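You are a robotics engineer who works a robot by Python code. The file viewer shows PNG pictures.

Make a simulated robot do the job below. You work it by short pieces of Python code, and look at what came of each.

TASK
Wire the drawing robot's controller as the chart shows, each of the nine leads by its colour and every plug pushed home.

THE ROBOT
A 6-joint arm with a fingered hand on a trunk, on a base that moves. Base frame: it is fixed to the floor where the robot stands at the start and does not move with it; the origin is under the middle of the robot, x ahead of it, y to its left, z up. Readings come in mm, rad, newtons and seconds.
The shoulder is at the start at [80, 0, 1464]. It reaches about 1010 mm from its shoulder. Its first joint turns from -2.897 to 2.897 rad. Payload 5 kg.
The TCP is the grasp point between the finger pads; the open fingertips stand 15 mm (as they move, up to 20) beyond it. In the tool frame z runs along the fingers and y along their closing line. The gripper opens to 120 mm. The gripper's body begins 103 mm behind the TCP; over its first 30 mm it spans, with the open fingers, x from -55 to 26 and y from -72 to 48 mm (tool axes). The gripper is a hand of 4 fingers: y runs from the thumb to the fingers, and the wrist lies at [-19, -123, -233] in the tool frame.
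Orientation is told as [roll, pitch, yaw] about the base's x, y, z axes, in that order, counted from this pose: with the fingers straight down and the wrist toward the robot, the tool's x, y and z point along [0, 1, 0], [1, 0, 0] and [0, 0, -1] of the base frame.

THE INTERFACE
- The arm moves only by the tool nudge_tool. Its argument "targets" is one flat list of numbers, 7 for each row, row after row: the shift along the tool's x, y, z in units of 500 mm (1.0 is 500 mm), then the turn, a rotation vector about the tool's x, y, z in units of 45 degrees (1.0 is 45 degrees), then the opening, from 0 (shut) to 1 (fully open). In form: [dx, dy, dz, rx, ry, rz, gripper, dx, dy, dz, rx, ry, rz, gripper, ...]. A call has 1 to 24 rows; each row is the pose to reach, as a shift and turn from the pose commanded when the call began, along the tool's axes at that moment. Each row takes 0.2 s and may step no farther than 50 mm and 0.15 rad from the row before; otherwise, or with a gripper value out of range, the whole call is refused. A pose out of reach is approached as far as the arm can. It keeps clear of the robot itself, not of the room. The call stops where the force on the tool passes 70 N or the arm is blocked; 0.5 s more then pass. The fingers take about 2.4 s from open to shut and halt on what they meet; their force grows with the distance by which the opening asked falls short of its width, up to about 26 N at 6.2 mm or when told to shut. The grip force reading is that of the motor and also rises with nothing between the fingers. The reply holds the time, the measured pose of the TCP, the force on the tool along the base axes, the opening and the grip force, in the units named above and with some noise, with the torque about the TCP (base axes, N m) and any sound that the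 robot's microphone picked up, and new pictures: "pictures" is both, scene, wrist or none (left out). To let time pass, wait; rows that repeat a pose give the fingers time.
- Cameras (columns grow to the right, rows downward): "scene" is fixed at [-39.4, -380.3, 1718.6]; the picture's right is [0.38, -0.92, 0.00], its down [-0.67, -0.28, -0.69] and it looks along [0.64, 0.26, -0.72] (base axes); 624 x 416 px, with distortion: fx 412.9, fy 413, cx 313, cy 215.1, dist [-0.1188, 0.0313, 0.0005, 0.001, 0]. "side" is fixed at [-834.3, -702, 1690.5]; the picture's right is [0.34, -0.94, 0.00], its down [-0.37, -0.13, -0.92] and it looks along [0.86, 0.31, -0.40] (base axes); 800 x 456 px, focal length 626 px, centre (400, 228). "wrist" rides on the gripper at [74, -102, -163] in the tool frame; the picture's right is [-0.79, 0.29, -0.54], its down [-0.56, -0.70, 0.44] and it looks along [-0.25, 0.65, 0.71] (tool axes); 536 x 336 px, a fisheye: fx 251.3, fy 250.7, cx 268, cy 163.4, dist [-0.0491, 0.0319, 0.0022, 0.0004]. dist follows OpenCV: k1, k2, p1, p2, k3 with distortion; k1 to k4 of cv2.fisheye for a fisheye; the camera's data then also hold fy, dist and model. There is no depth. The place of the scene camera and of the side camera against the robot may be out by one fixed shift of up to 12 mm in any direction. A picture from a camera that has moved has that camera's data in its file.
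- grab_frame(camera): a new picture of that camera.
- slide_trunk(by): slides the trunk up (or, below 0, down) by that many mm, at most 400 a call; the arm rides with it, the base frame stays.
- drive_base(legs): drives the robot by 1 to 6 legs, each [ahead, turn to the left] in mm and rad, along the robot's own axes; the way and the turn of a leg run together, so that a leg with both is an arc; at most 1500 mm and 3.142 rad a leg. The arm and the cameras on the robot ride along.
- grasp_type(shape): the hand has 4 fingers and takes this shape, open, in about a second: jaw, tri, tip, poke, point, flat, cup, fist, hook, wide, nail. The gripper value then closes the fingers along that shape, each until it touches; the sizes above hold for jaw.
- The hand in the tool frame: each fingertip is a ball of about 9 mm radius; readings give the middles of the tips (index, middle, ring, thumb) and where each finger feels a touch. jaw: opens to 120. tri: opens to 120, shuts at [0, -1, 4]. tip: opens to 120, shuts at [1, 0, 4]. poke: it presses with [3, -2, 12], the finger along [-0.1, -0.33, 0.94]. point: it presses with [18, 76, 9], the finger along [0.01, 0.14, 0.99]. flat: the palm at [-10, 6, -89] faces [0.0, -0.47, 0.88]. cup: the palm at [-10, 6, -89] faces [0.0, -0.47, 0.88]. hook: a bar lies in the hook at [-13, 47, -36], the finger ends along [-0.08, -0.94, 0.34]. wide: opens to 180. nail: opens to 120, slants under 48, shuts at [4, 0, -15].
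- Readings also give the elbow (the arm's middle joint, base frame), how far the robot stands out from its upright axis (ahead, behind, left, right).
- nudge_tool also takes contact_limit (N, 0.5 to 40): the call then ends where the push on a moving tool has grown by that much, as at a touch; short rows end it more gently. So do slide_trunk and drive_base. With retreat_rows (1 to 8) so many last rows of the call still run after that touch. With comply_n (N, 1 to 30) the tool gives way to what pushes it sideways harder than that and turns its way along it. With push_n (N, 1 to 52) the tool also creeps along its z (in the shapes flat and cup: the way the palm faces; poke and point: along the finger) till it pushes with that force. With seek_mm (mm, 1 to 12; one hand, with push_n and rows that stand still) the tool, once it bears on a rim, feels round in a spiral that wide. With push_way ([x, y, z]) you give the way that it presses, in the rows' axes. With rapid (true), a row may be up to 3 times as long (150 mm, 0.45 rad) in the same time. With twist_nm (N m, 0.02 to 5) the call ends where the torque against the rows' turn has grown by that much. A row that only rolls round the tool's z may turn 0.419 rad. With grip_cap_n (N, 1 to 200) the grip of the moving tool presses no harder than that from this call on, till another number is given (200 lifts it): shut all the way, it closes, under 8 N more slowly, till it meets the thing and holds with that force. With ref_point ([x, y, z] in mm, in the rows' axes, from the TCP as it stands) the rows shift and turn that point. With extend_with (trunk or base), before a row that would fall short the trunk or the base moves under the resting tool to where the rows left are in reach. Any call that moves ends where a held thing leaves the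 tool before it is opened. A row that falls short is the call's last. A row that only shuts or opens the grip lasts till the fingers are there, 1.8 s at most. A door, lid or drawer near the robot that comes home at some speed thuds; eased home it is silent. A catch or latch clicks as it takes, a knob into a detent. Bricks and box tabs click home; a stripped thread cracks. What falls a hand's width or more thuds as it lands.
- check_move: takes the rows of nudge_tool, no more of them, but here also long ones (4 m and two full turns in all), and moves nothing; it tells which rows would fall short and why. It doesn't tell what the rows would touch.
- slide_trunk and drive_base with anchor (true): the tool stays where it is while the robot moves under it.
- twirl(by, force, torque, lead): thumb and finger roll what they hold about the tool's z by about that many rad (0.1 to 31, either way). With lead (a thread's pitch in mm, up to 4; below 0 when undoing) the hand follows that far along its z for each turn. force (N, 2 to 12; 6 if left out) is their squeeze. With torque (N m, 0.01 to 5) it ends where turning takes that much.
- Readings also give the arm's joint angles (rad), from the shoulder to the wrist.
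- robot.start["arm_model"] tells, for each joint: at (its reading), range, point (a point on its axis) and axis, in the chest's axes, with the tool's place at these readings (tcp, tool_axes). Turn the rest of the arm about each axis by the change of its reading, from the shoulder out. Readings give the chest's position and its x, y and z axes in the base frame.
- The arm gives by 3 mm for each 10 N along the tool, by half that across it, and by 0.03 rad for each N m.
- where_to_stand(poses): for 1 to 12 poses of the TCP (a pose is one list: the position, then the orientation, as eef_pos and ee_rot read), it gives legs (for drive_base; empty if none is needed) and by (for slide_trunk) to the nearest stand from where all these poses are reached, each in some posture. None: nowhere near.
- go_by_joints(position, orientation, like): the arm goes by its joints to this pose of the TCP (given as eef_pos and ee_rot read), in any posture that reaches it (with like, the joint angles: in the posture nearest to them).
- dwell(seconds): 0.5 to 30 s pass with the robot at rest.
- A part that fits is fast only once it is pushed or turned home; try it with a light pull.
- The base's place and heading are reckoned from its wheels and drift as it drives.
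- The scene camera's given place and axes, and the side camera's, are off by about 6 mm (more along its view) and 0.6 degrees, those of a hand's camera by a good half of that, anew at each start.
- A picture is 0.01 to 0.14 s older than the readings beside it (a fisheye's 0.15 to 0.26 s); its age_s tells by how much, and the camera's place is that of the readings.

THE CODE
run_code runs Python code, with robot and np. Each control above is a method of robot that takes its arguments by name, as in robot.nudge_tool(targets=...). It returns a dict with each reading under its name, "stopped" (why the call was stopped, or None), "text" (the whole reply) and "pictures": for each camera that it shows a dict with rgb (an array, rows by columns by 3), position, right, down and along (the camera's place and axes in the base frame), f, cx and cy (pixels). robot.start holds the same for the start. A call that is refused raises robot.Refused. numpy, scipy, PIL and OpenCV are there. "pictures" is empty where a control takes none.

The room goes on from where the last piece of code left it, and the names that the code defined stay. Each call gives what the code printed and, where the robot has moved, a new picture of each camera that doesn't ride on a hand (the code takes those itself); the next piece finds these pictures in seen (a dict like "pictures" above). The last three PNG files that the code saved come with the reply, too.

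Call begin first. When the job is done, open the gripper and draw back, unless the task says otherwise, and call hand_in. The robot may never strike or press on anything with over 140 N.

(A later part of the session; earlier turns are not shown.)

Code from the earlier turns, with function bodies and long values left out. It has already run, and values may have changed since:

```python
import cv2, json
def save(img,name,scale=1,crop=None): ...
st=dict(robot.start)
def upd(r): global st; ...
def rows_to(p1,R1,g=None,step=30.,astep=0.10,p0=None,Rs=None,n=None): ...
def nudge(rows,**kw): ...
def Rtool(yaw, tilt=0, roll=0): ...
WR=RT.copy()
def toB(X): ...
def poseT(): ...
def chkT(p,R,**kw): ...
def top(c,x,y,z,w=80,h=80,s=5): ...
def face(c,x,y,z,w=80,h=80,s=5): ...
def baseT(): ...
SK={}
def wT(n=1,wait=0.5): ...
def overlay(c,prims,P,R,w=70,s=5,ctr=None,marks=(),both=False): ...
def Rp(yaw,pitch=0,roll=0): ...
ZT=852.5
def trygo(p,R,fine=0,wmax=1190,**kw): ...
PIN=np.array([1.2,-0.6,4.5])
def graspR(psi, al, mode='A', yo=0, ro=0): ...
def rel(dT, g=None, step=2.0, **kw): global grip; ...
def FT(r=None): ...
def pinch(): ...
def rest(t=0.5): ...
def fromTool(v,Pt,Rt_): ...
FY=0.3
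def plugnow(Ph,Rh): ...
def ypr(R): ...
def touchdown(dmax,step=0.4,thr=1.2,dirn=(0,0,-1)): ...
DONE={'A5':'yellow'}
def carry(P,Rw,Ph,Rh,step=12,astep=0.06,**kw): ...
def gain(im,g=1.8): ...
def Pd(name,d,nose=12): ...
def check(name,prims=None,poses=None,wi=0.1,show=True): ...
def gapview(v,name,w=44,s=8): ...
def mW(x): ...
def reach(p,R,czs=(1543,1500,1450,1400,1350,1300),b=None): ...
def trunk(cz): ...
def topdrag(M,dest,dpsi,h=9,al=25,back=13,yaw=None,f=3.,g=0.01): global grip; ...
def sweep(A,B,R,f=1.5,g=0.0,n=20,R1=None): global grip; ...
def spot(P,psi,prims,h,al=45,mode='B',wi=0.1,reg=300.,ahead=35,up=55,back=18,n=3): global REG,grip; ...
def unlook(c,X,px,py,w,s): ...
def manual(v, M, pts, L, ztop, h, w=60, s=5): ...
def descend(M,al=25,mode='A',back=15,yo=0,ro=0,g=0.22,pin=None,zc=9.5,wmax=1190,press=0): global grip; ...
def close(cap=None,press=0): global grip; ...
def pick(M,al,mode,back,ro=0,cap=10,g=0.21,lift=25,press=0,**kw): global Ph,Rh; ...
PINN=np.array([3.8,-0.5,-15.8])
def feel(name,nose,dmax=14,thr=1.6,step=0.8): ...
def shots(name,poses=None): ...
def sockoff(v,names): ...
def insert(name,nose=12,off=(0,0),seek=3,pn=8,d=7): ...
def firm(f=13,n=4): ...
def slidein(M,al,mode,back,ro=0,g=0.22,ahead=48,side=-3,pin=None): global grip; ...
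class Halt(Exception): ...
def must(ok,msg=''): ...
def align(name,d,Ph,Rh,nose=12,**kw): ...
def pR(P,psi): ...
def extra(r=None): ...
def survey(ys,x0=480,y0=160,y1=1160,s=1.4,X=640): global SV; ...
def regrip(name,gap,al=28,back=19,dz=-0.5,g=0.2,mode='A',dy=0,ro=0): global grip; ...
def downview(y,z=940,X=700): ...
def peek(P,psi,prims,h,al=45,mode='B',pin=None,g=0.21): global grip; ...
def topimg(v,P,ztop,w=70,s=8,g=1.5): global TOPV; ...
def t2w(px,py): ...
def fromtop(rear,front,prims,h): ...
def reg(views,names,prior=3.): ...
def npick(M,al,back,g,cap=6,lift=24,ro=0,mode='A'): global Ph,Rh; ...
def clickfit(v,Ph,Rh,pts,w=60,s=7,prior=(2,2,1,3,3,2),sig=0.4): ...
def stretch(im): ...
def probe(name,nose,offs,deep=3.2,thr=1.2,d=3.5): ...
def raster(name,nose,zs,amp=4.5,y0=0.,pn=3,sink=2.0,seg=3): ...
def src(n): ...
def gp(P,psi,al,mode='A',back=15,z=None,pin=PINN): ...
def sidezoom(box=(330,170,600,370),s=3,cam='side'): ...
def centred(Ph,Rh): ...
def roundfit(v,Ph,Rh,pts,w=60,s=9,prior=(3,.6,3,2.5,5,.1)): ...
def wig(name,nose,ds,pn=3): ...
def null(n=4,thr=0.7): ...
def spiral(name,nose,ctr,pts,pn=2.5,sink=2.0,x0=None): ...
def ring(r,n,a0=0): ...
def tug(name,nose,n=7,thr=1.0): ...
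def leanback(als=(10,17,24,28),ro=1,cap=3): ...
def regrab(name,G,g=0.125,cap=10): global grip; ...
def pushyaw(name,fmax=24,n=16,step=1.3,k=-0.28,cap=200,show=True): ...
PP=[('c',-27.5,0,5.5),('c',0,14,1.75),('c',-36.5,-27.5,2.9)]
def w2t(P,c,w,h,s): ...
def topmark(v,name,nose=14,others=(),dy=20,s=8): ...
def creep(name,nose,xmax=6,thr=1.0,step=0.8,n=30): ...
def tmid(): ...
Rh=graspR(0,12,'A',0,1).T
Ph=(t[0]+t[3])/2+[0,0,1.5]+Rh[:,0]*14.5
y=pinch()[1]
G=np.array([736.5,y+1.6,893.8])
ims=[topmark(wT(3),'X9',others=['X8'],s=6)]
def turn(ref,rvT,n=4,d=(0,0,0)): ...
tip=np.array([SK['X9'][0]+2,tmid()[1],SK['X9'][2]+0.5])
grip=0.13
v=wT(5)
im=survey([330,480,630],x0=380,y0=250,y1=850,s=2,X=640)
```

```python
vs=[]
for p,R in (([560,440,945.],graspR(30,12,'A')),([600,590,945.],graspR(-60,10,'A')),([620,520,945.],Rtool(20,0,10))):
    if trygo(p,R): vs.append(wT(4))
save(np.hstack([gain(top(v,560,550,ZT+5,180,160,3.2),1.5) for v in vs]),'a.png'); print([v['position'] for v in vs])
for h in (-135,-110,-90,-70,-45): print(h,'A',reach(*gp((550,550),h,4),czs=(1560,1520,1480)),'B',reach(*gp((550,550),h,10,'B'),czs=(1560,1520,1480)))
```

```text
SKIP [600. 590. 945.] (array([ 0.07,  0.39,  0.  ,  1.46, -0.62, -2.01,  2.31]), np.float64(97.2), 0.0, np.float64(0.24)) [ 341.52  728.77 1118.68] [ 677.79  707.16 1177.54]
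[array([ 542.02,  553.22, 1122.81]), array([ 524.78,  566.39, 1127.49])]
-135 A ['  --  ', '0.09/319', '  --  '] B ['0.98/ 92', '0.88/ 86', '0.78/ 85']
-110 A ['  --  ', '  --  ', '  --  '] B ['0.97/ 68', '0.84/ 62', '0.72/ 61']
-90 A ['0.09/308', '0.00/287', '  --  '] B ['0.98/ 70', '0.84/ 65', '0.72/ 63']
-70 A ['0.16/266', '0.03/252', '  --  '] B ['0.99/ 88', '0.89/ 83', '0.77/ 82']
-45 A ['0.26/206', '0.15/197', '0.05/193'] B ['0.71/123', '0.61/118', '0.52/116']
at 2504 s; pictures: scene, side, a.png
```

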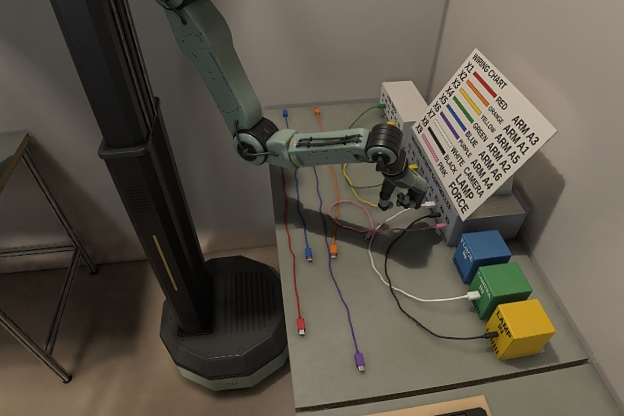

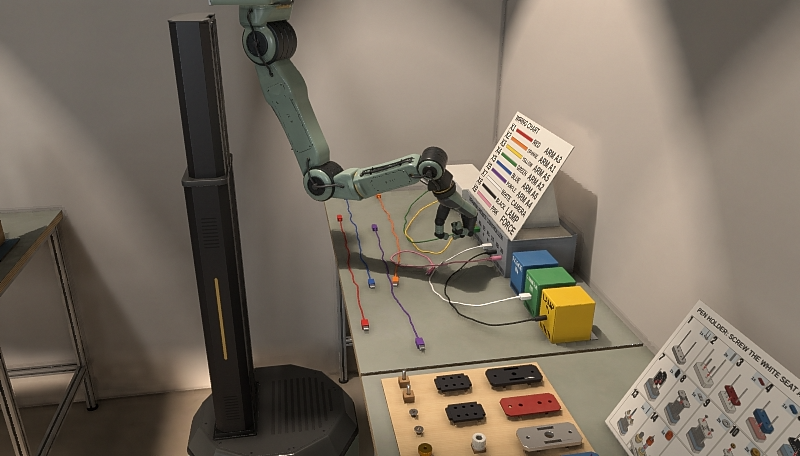

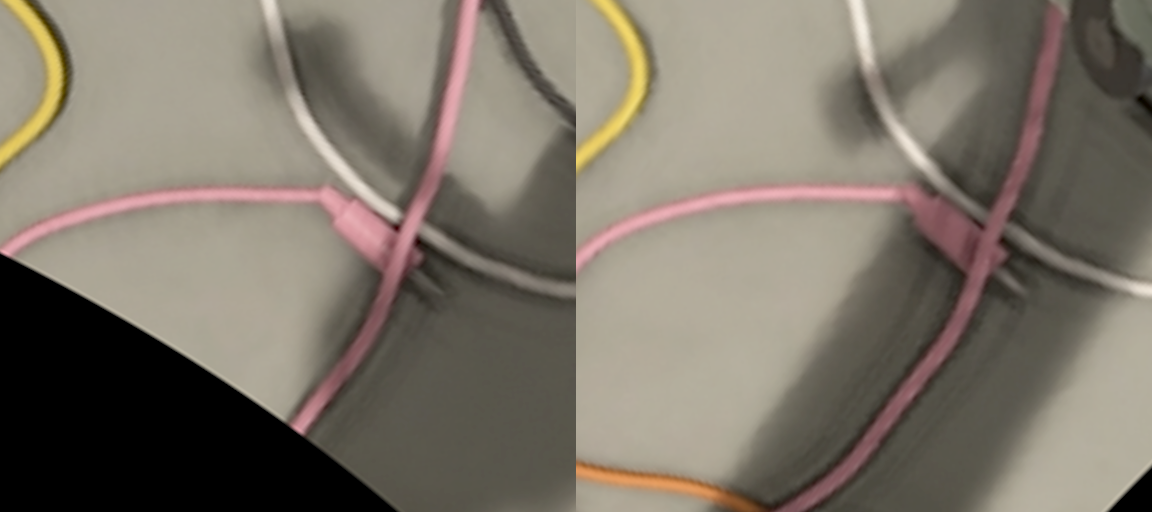

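```python
def sweep(A,B,R,f=1.5,g=0.0,n=20,R1=None,pin=None):
    global grip
    pin=(PINN if st['shape']=='nail' else PIN) if pin is None else pin
    grip=g; G=np.array([A[0],A[1],ZT+9.5])
    must(trygo(G+[0,0,50]-R@pin,R,fine=1) and trygo(G+[0,0,18]-R@pin,R,fine=1,contact_limit=4) and trygo(G+[0,0,4]-R@pin,R,contact_limit=4))
    print(touchdown(9,0.7,thr=1.0)[-2:],pinch()-G,FT())
    G=pinch(); Rc=poseT()[1]; R1=Rc if R1 is None else R1
    rows=rows_to(toB(np.array([B[0],B[1],G[2]])-R1@pin),WR@R1,n=n)
    r=nudge(rows,push_n=f,push_way=[float(a) for a in Rc.T@[0,0,-1]]); print(extra(),pinch(),FT())
    rel([0,0,45],step=5); return True
R=graspR(10,10,'A'); must(trygo([600,570,950.],R))
sweep((599,586),(535,615),R)
must(trygo([560,440,945.],graspR(30,12,'A'))); v=wT(4); save(gain(top(v,560,560,ZT+5,220,180,4),1.5),'a.png')
```

```text
[(844.6, 0.15), (844.6, 0.55)] [ 0.73  1.54 -1.4 ] [0.19 0.14 0.37]
[] [535.47 617.94 860.3 ] [ 0.51 -1.11  3.6 ]
at 2536 s; pictures: scene, side, a.png
```

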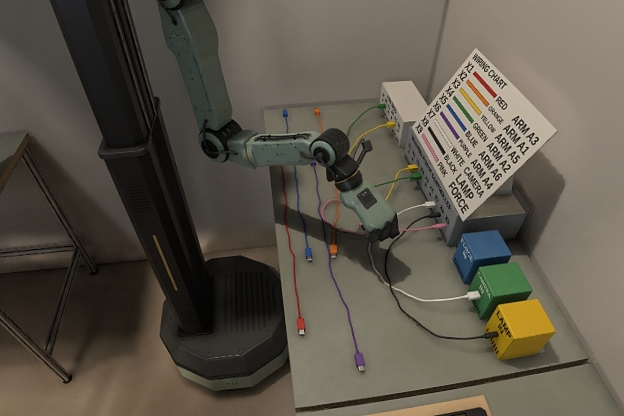

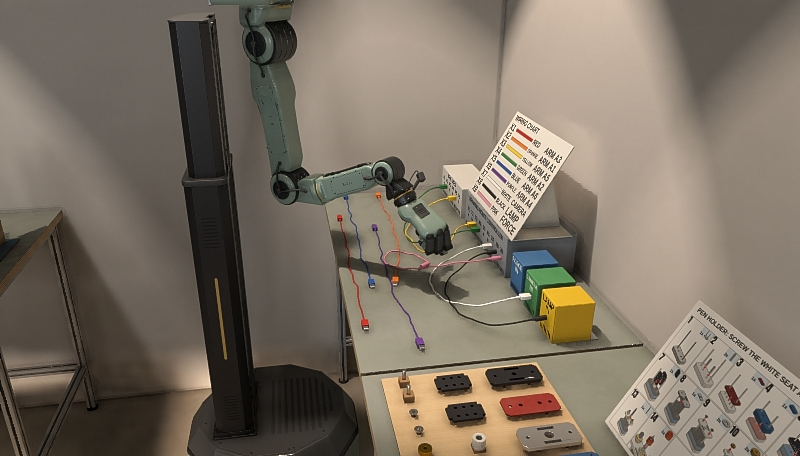

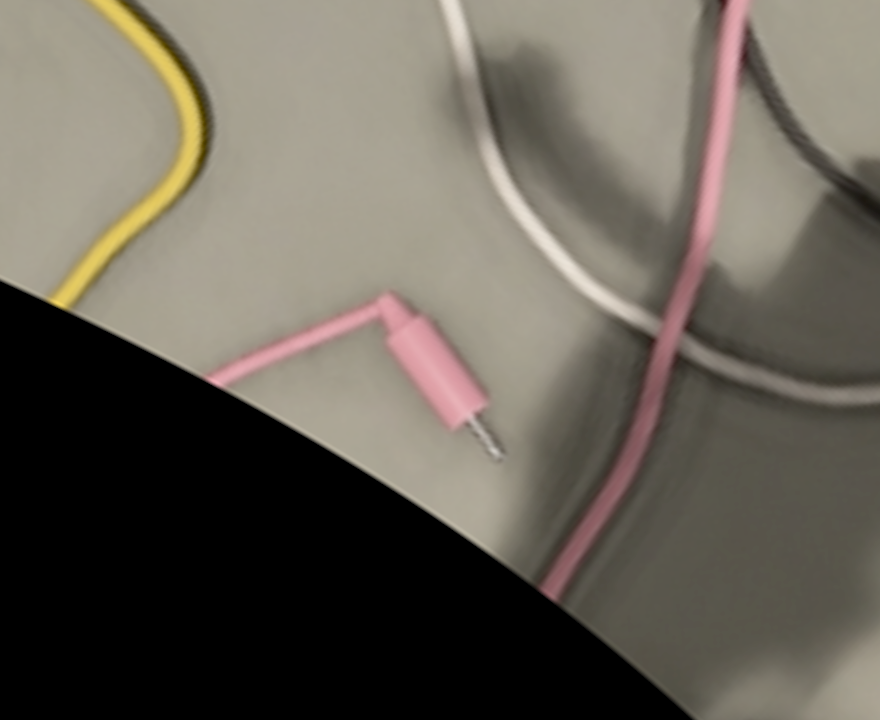

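```python
grip=0.175; must(trygo([590,560,960.],graspR(-130,10,'A')) if False else True)
for h,al,mode in ((-100,8,'B'),):
    print(chkT(np.array([560,540,950.]),graspR(h,al,mode))[:2])
must(trygo([570,540,955.],graspR(-142,8,'B')))
v=wT(4); save(topimg(v,(556,560),5.5,w=70,s=8,g=1.3),'a.png'); save(gain(v['rgb'],1.3),'b.png',scale=2)
```

```text
(array([ 0.53, -0.07,  0.  ,  2.08,  0.1 , -1.37, -0.38]), np.float64(0.0))
at 2540 s; pictures: scene, side, a.png, b.png
```

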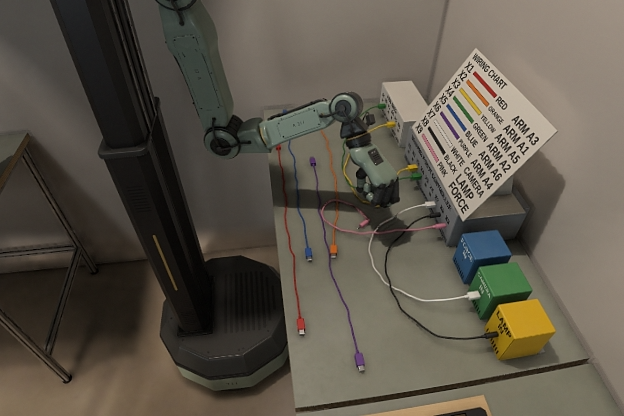

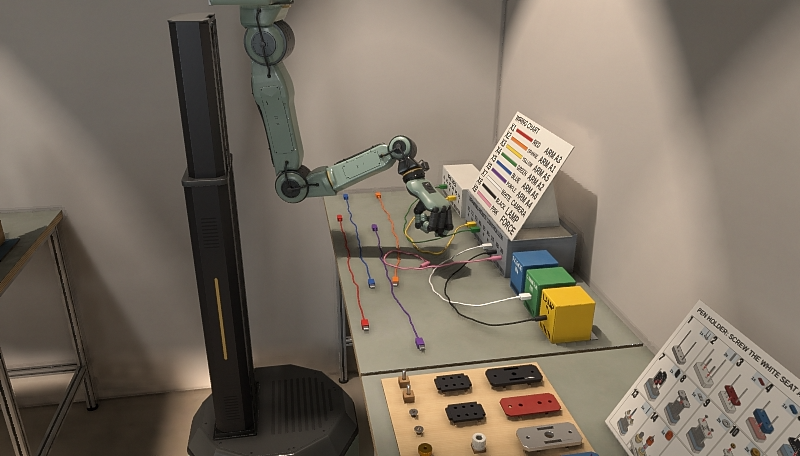

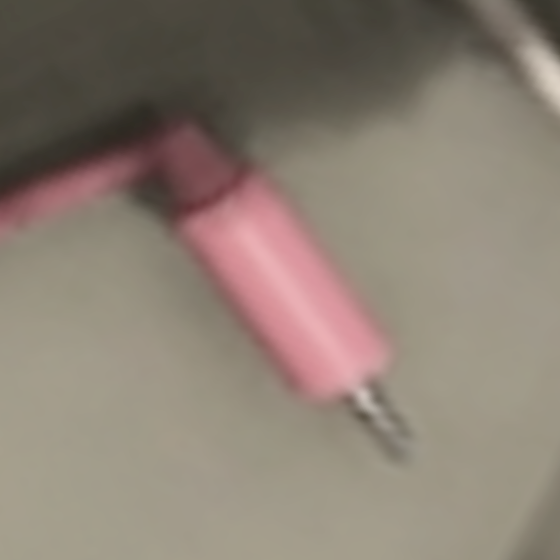

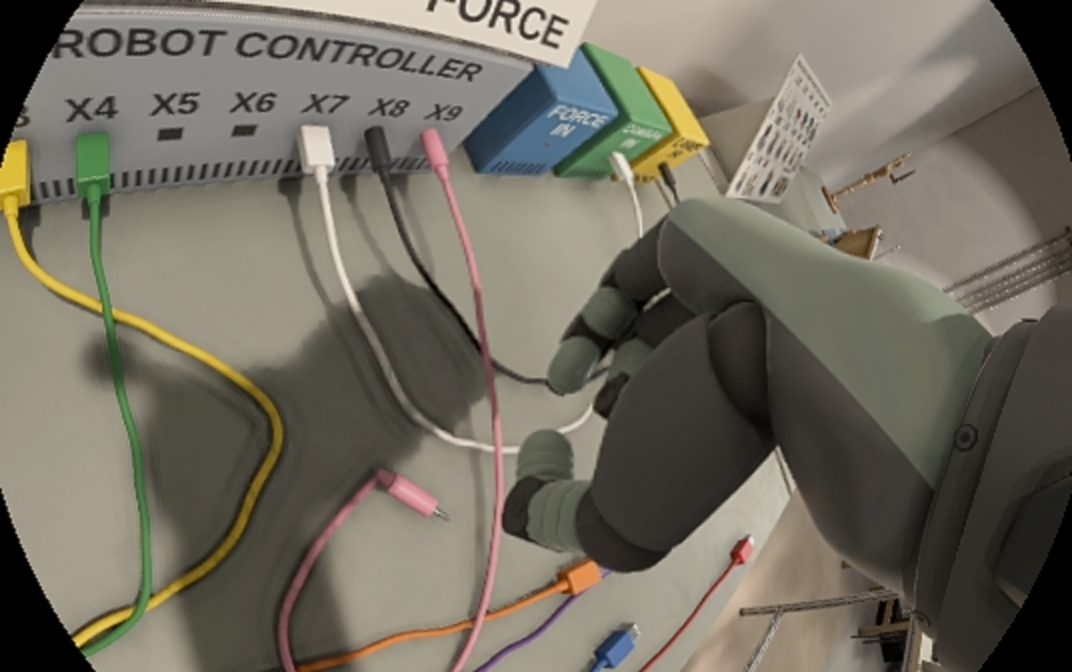

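```python
M=fromtop((215,195),(350,380),PP,5.5)
v2,im=npick(M,8,14,0.175,cap=6,ro=1,mode='B'); centred(Ph,Rh); save(im,'a.png')
```

```text
len 28.627456226496967 P [543.89 551.52] -143.88065915052024
down [ 1.14 -0.78  2.05] [(846.3, 0.21), (846.1, 2.18)] [0.1  0.07 2.36] tip z 9.326101834641236 9.775839763263775
gripped 7.1 6.4 [-0.35 -0.46  2.9 ] [[6.6, 5.2, -11.4], None, None, [4.8, -7.1, -14.2]] []
lifted 7.2 6.0 [[5.0, 5.0, -13.2], None, None, [4.2, -8.0, -14.0]]
axis at pinch (tool) [  4.21  -0.8  -13.94] mid [  4.07  -1.85 -14.88] back 14.320596740178361
at 2558 s; pictures: scene, side, a.png
```

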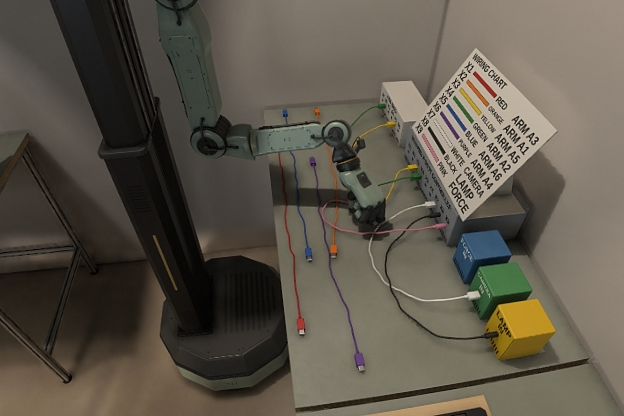

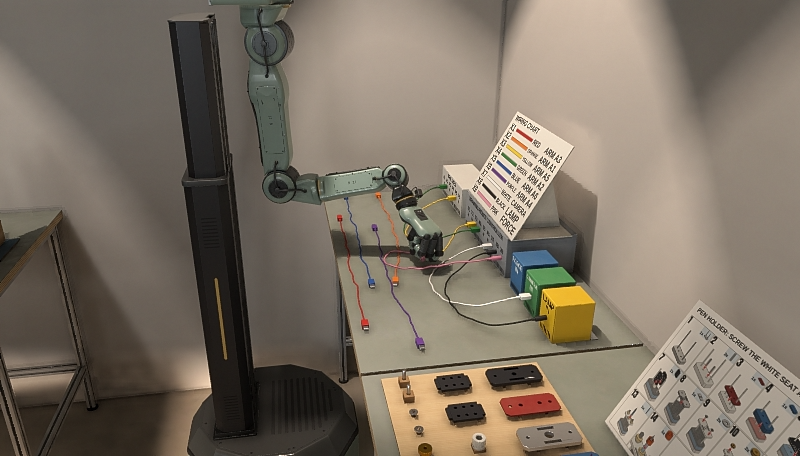

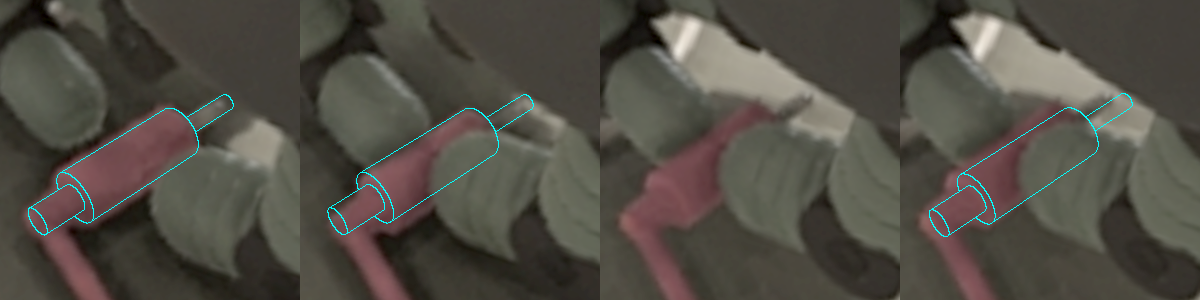

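```python
Ph,Rh=centred(Ph,Rh); ims=[]
for P,h in (([555,545,ZT+75],-130),([580,470,ZT+100],-95),([630,400,ZT+80],-50),([680,385,ZT+40],-20)):
    must(carry(P,Rp(h),Ph,Rh,contact_limit=4)); print(FT(),st['finger_gap'],st['gripper_force'],st['joint_angles'][-1])
    ims.append(sidezoom((350,190,560,350),2.2))
save(np.vstack([np.hstack(ims[:2]),np.hstack(ims[2:])]),'a.png'); v=wT(3); save(gain(v['rgb'],1.3),'b.png',scale=2)
```

```text
axis at pinch (tool) [  4.21  -0.8  -13.94] mid [  4.07  -1.85 -14.88] back 14.320596740178361
Traceback (most recent call last):
  File "code198", line 3, in <module>
    must(carry(P,Rp(h),Ph,Rh,contact_limit=4)); print(FT(),st['finger_gap'],st['gripper_force'],st['joint_angles'][-1])
                                                                                                ~~^^^^^^^^^^^^^^^^
KeyError: 'joint_angles'
at 2561 s; pictures: scene, side
```

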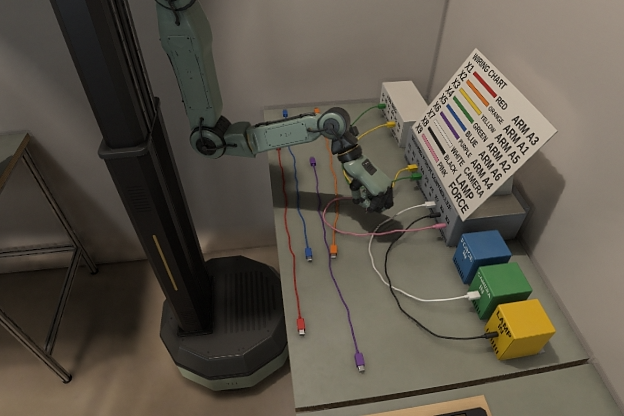

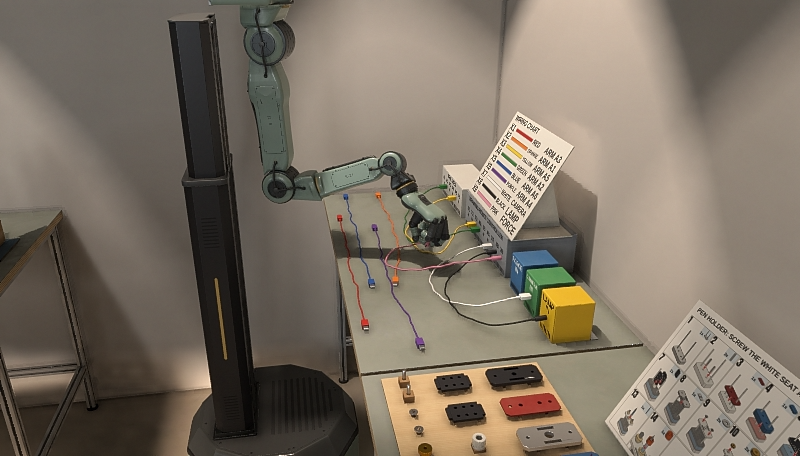

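```python
ims=[]
for P,h in (([580,470,ZT+100],-95),([630,400,ZT+80],-50),([680,385,ZT+40],-20)):
    must(carry(P,Rp(h),Ph,Rh,contact_limit=4)); print(FT(),st['finger_gap'],st['gripper_force'],st['joint angles'][-1])
    ims.append(sidezoom((350,190,560,350),2.2))
save(np.hstack(ims),'a.png'); v=wT(3); save(gain(v['rgb'],1.3),'b.png',scale=2)
```

```text
[ 0.02 -0.36  0.2 ] 7.2 6.1 -0.595
[-0.45  0.03  0.3 ] 7.2 6.4 -1.508
SKIP [673.   389.79 879.32] (array([ 0.79,  1.02,  0.  ,  0.08,  0.67, -1.36, -2.28]), np.float64(6.5), 0.05, np.float64(0.36)) [ 408.91  481.62 1300.21] [ 612.23  279.41 1113.67]
Traceback (most recent call last):
  File "code199", line 3, in <module>
    must(carry(P,Rp(h),Ph,Rh,contact_limit=4)); print(FT(),st['finger_gap'],st['gripper_force'],st['joint angles'][-1])
    ~~~~^^^^^^^^^^^^^^^^^^^^^^^^^^^^^^^^^^^^^^
  File "code84", line 5, in must
    if not ok: raise Halt('move failed '+msg+' '+str(st['stopped']))
               ^^^^^^^^^^^^^^^^^^^^^^^^^^^^^^^^^^^^^^^^^^^^^^^^^^^^^
Halt: move failed  None
at 2568 s; pictures: scene, side
```

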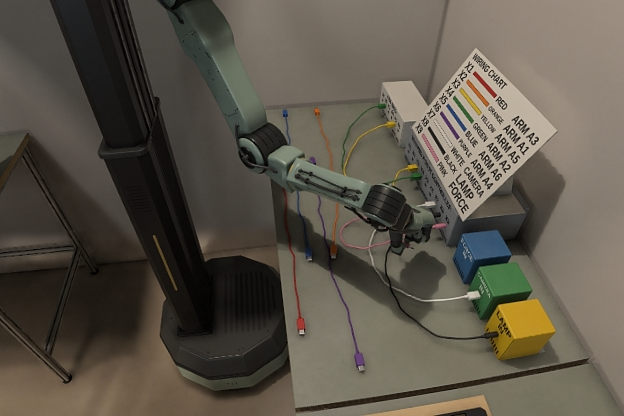

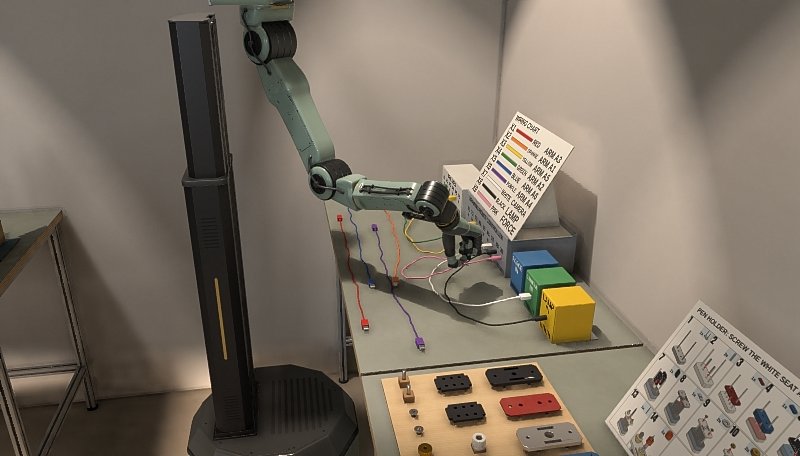

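```python
r=upd(robot.drive_base(legs=[[75,0]],anchor=True)); print(r['stopped'],baseT(),plugnow(Ph,Rh)[0]); trunk(1450)
must(carry([680,385,ZT+40],Rp(-20),Ph,Rh,contact_limit=4)); must(carry([690,385,ZT+22],Rp(-15),Ph,Rh,contact_limit=3)); print(FT(),st['finger_gap'],st['gripper_force'],st['joint angles'])
v=wT(3); save(gain(v['rgb'],1.3),'b.png',scale=2)
z=pinch()[2]; rel([0,0,-(z-ZT-13)],step=2,contact_limit=3); log=touchdown(9,0.7,thr=1.5); print(log[-2:],pinch()-[0,0,ZT])
v0=wT(3); grip=0.13; nudge([[0]*6+[grip]]*2); rest(); v1=wT(3); grip=0.22; nudge([[0]*6+[grip]]*2); rest(1.0); v2=wT(3)
save(np.hstack([topimg(vv,(675,388),5.5,w=80,s=5,g=1.5) for vv in (v0,v1,v2)]),'a.png')
```

```text
None (np.float64(144.1305156771701), np.float64(740.7753873142877), np.float64(0.6853471015252097)) [631.11 398.83 932.96]
trunk 1452.9 None [627.2  406.37 920.2 ]
[ 0.45 -0.03 -0.3 ] 7.2 6.1 [0.859, 0.702, 0.0, 0.764, 0.618, -1.738, -2.185]
[(845.7, 0.14), (845.4, 2.46)] [676.43 388.98   8.52]
at 2593 s; pictures: scene, side, b.png, a.png
```

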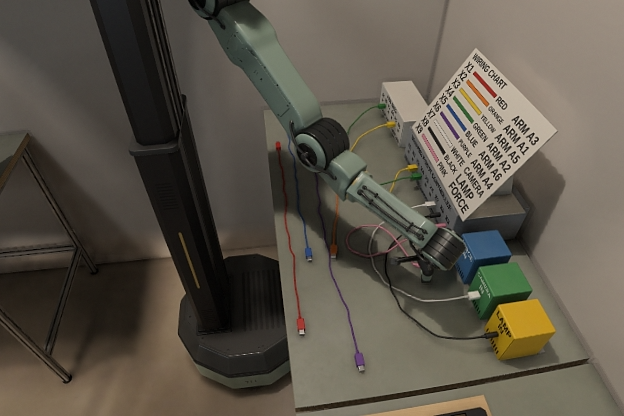

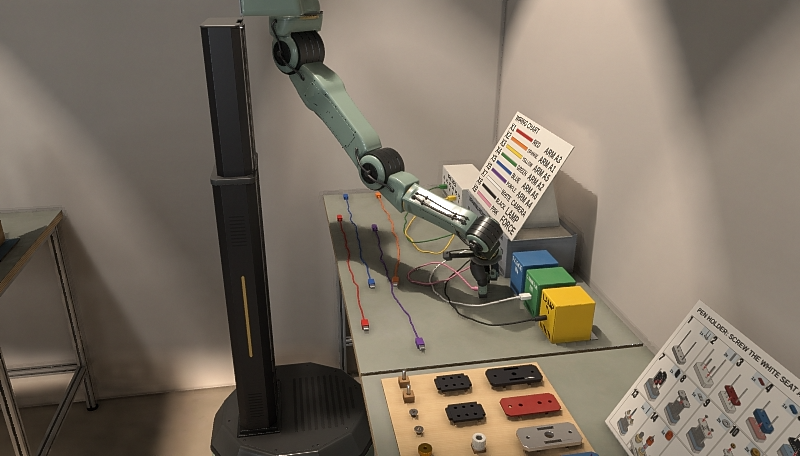

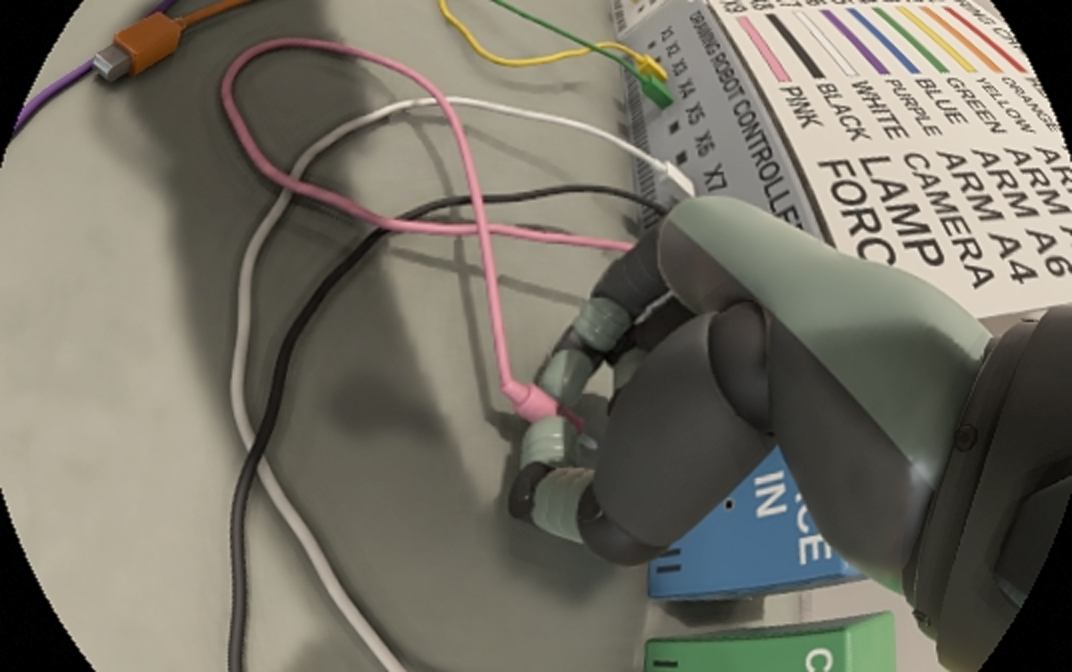

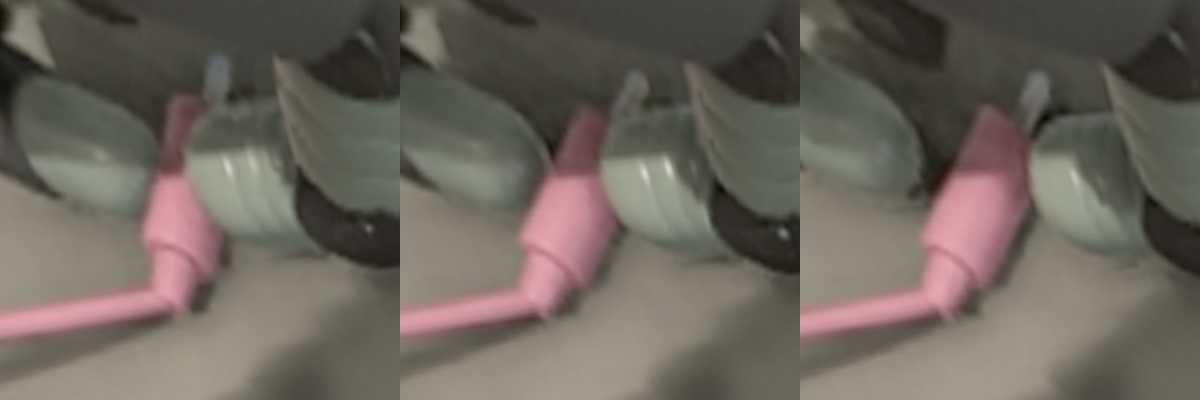

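```python
grip=0.35; nudge([[0]*6+[grip]]*2); rest(); rel([0,0,25],step=3); rel([-10,0,55],step=8); v=wT(3); a=topimg(v,(670,385),5.5,w=120,s=4,g=1.4)
grip=0.175
must(trygo([630,400,975.],graspR(-90,5,'B'))); must(trygo([620,390,975.],graspR(20,15,'A')))
must(trygo([625,390,900.],graspR(-15,20,'A'))); v=wT(4); b=topimg(v,(670,385),5.5,w=120,s=4,g=1.4); save(np.hstack([a,b]),'a.png'); save(gain(v['rgb'],1.3),'b.png',scale=2); print(sockoff(v,['FORCE']))
```

```text
FORCE [0.   3.99 4.58]
[0.   3.99 4.58]
at 2607 s; pictures: scene, side, a.png, b.png
```

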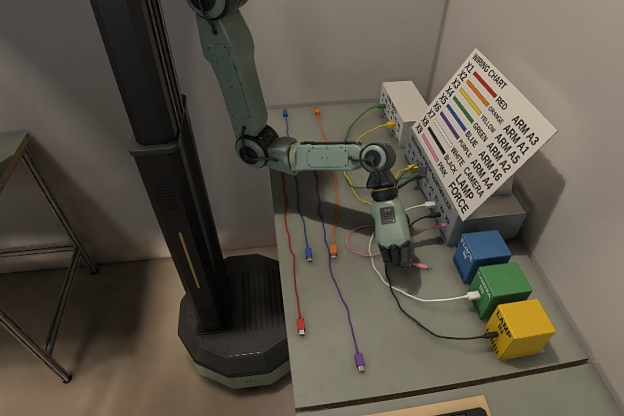

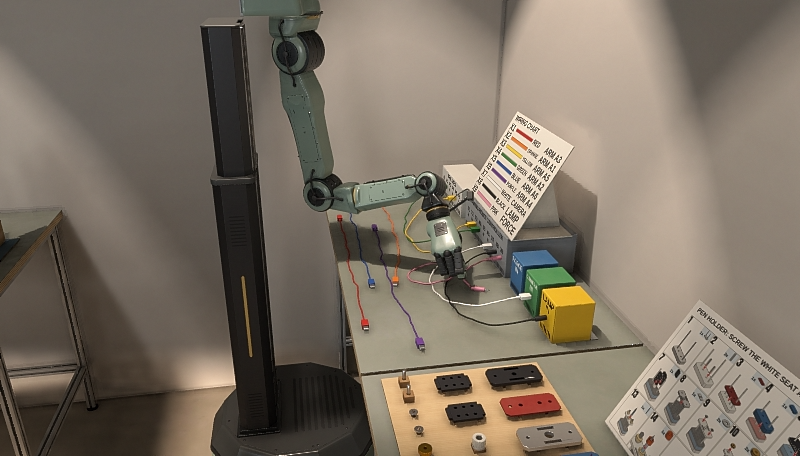

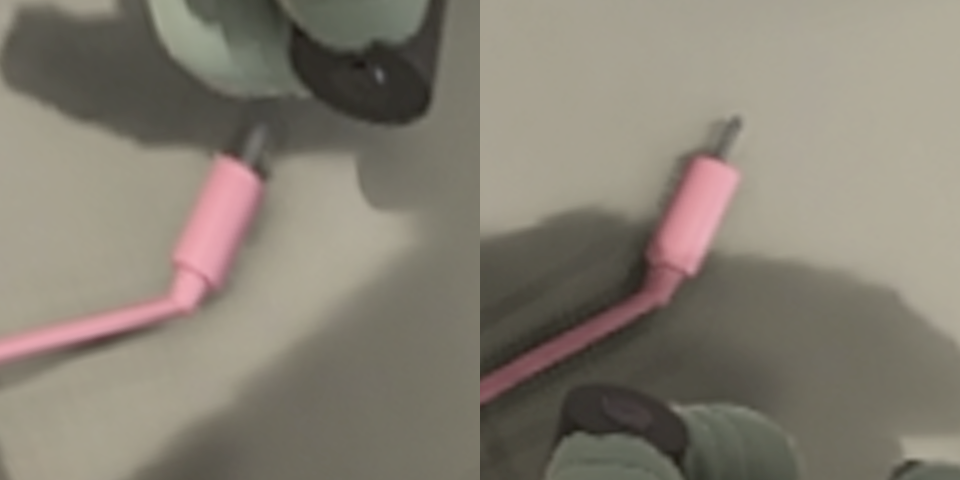

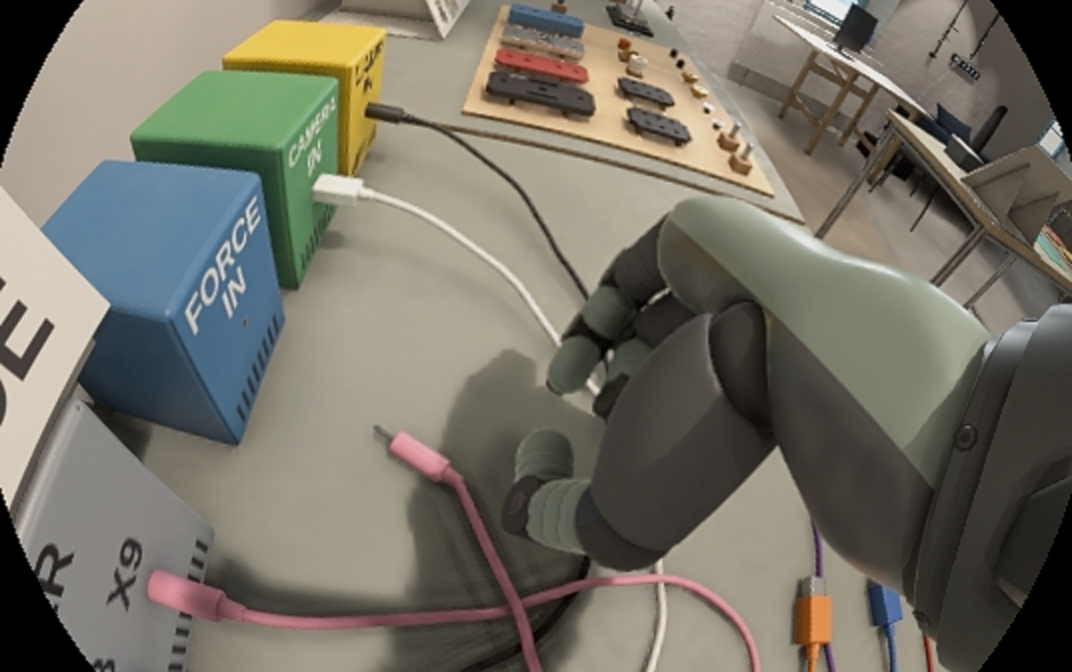

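```python
RV=[v]
topimg(v,(670,385),5.5,w=120,s=4); M=fromtop((671-480,263),(718-480,162),PP,5.5)
v2,im=npick(M,24,15,0.175,cap=6,ro=1); Ph,Rh=centred(Ph,Rh); save(im,'a.png'); RV.append(v2)
save(gain(overlay(v2,PP,*fromTool(v2,Ph,Rh),w=60,s=9,both=True),1.4),'b.png')
```

```text
len 27.850044883267245 P [689.22 385.45] -24.954750574579
down [-0.62  0.3  -0.08] [(843.7, 1.38), (843.9, 2.8)] [-0.12 -0.62  3.31] tip z 6.457263448280855 8.385471155327195
gripped 6.5 6.4 [-0.5   0.13  4.74] [[1.8, 6.8, -11.2], None, None, [1.3, -7.1, -13.9]] []
lifted 5.6 3.0 [[4.0, 3.7, -11.8], None, None, [3.5, -7.4, -14.6]]
axis at pinch (tool) [  3.47  -0.49 -13.45] mid [  3.75  -1.97 -14.07] back 15.402830902553335
at 2627 s; pictures: scene, side, a.png, b.png
```

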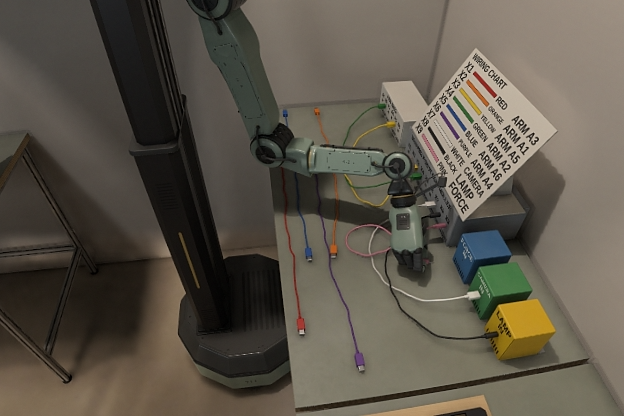

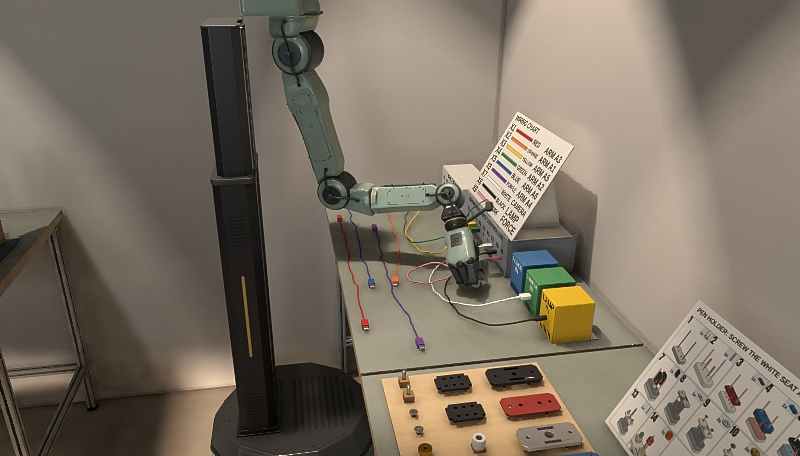

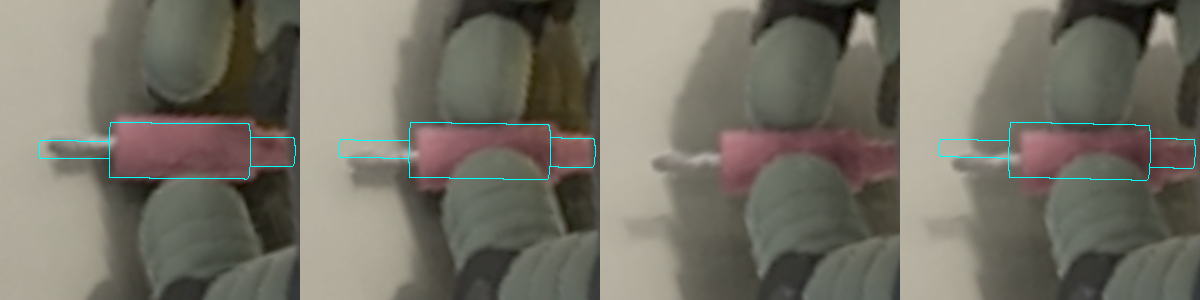

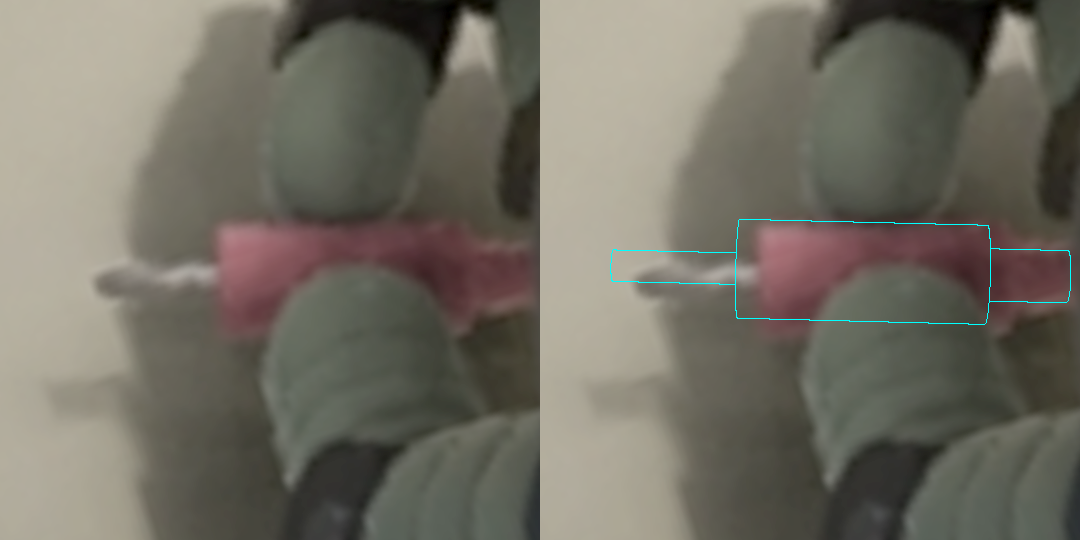

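```python
RV=RV[:1]
for d,dz in ((90,0),(60,0),(35,0)):
    must(carry(Pd('FORCE',d,14)+[0,5,dz],Rp(FY),Ph,Rh,contact_limit=4)); RV.append(wT(4)); print(sockoff(RV[-1],['FORCE']))
dd=reg(RV,['FORCE'],prior=4)
v=RV[-1]; print(FT(),st['finger_gap'],st['gripper_force'],st.get('touch'),tmid()-SK['FORCE'])
save(np.hstack([gain(face(vv,*SK['FORCE'],30,30,10),1.5) for vv in RV]),'b.png')
save(gain(overlay(v,PP,*fromTool(v,Ph,Rh),w=60,s=9,both=True),1.6),'a.png'); save(gain(v['rgb'],1.3),'c.png',scale=2)
```

```text
FORCE [0.   1.11 2.76]
[0.   1.11 2.76]
  FORCE [0.   3.91 4.33]
[0.   3.91 4.33]
None
reg ['FORCE', 'FORCE', 'FORCE'] [ 4.92 -2.59 -4.87] sd [0.96 1.07 1.67] res 0.7886991764360118
[-0.01  0.19 -0.08] 5.6 2.3 [[4.6, 3.7, -12.2], None, None, [2.8, -6.4, -13.9]] [-66.22   4.8   -1.69]
at 2633 s; pictures: scene, side, b.png, a.png, c.png
```

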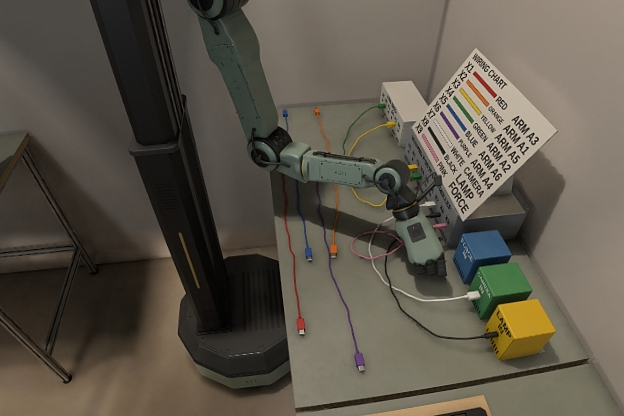

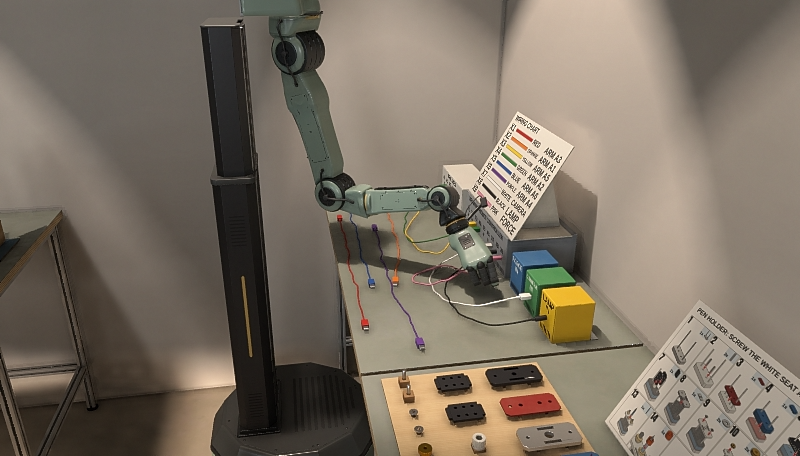

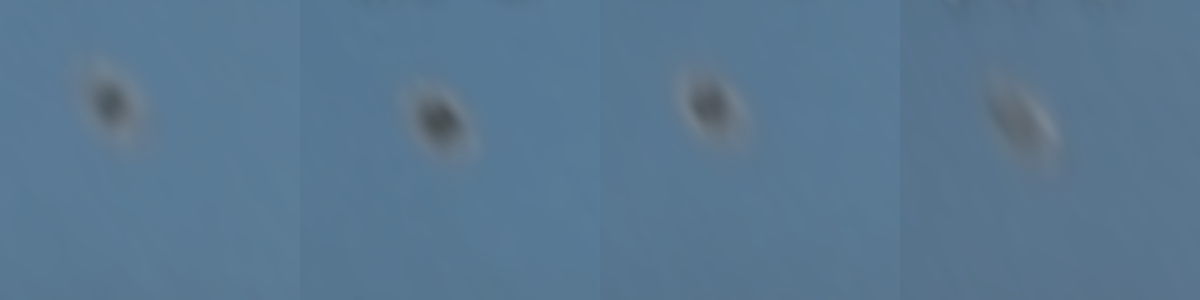

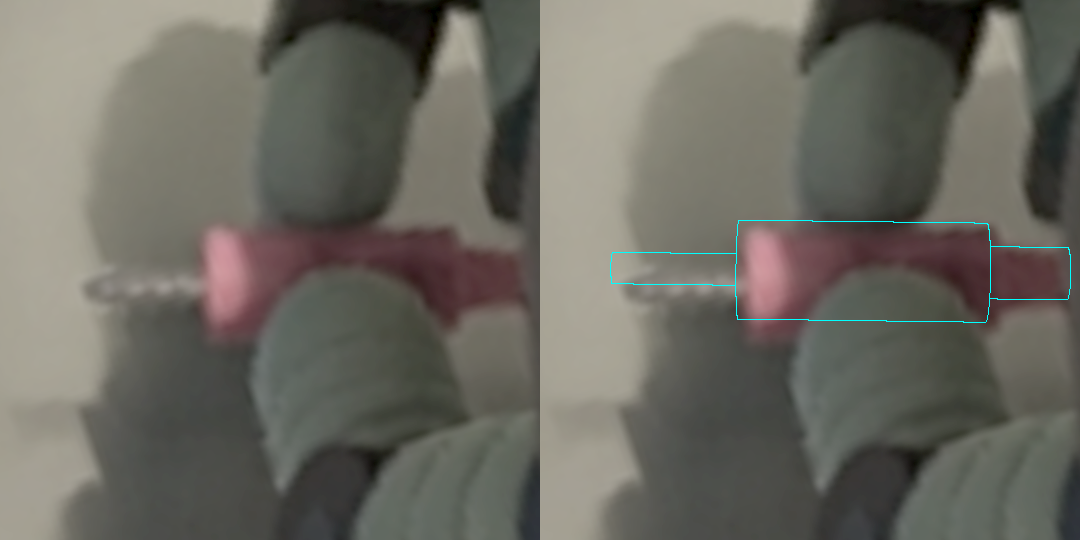

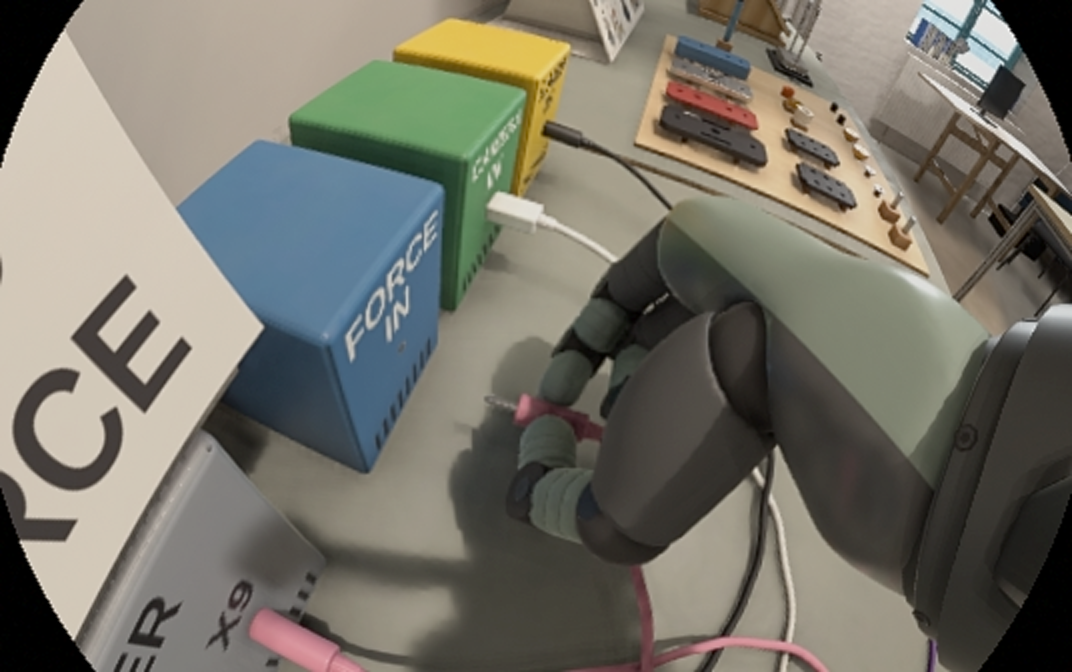

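```python
SK['FORCE']=SK['FORCE']+[1.5,1.2,0.6]
Ph2,Rh2=roundfit(v,Ph,Rh,[(13.7,(84,289)),(0,(206,285)),(-27.5,(458,278))],prior=(3,1.,0.5,3,1.5,.1)); centred(Ph2,Rh2); print(ypr(fromTool(v,Ph2,Rh2)[1]))
Ph,Rh=Ph2,Rh2
must(carry(Pd('FORCE',15,13.7),Rp(FY),Ph,Rh,contact_limit=4)); print(align('FORCE',8,Ph,Rh,13.7,n=2,tol=0.6)); v=wT(5); print(tmid()-SK['FORCE'])
def tipview(v,name,nose,s=12):
    S=SK[name]; c=(S[0]-16,S[1]); im=gain(top(v,c[0],c[1],S[2],40,50,s),1.5).copy()
    for dx in (0,-10,-20): cv2.circle(im,w2t(S+[dx,0,0],c,40,50,s),2,(0,255,255),-1)
    return im
save(tipview(v,'FORCE',13.7),'a.png')
```

```text
axis at pinch (tool) [  3.48  -1.97 -13.45] mid [  3.72  -1.72 -14.  ] back 15.394478218631026
roundfit [-1.19  1.53 -0.15  2.48 -0.44  0.  ] 0.19492980882400346
axis at pinch (tool) [  3.34  -3.24 -13.31] mid [  3.72  -1.72 -14.  ] back 14.280959635356464
[ 2.97 -0.6   0.18]
[-8.6  -0.11  0.28]
[-36.52  -1.56  -1.15]
at 2638 s; pictures: scene, side, a.png
```

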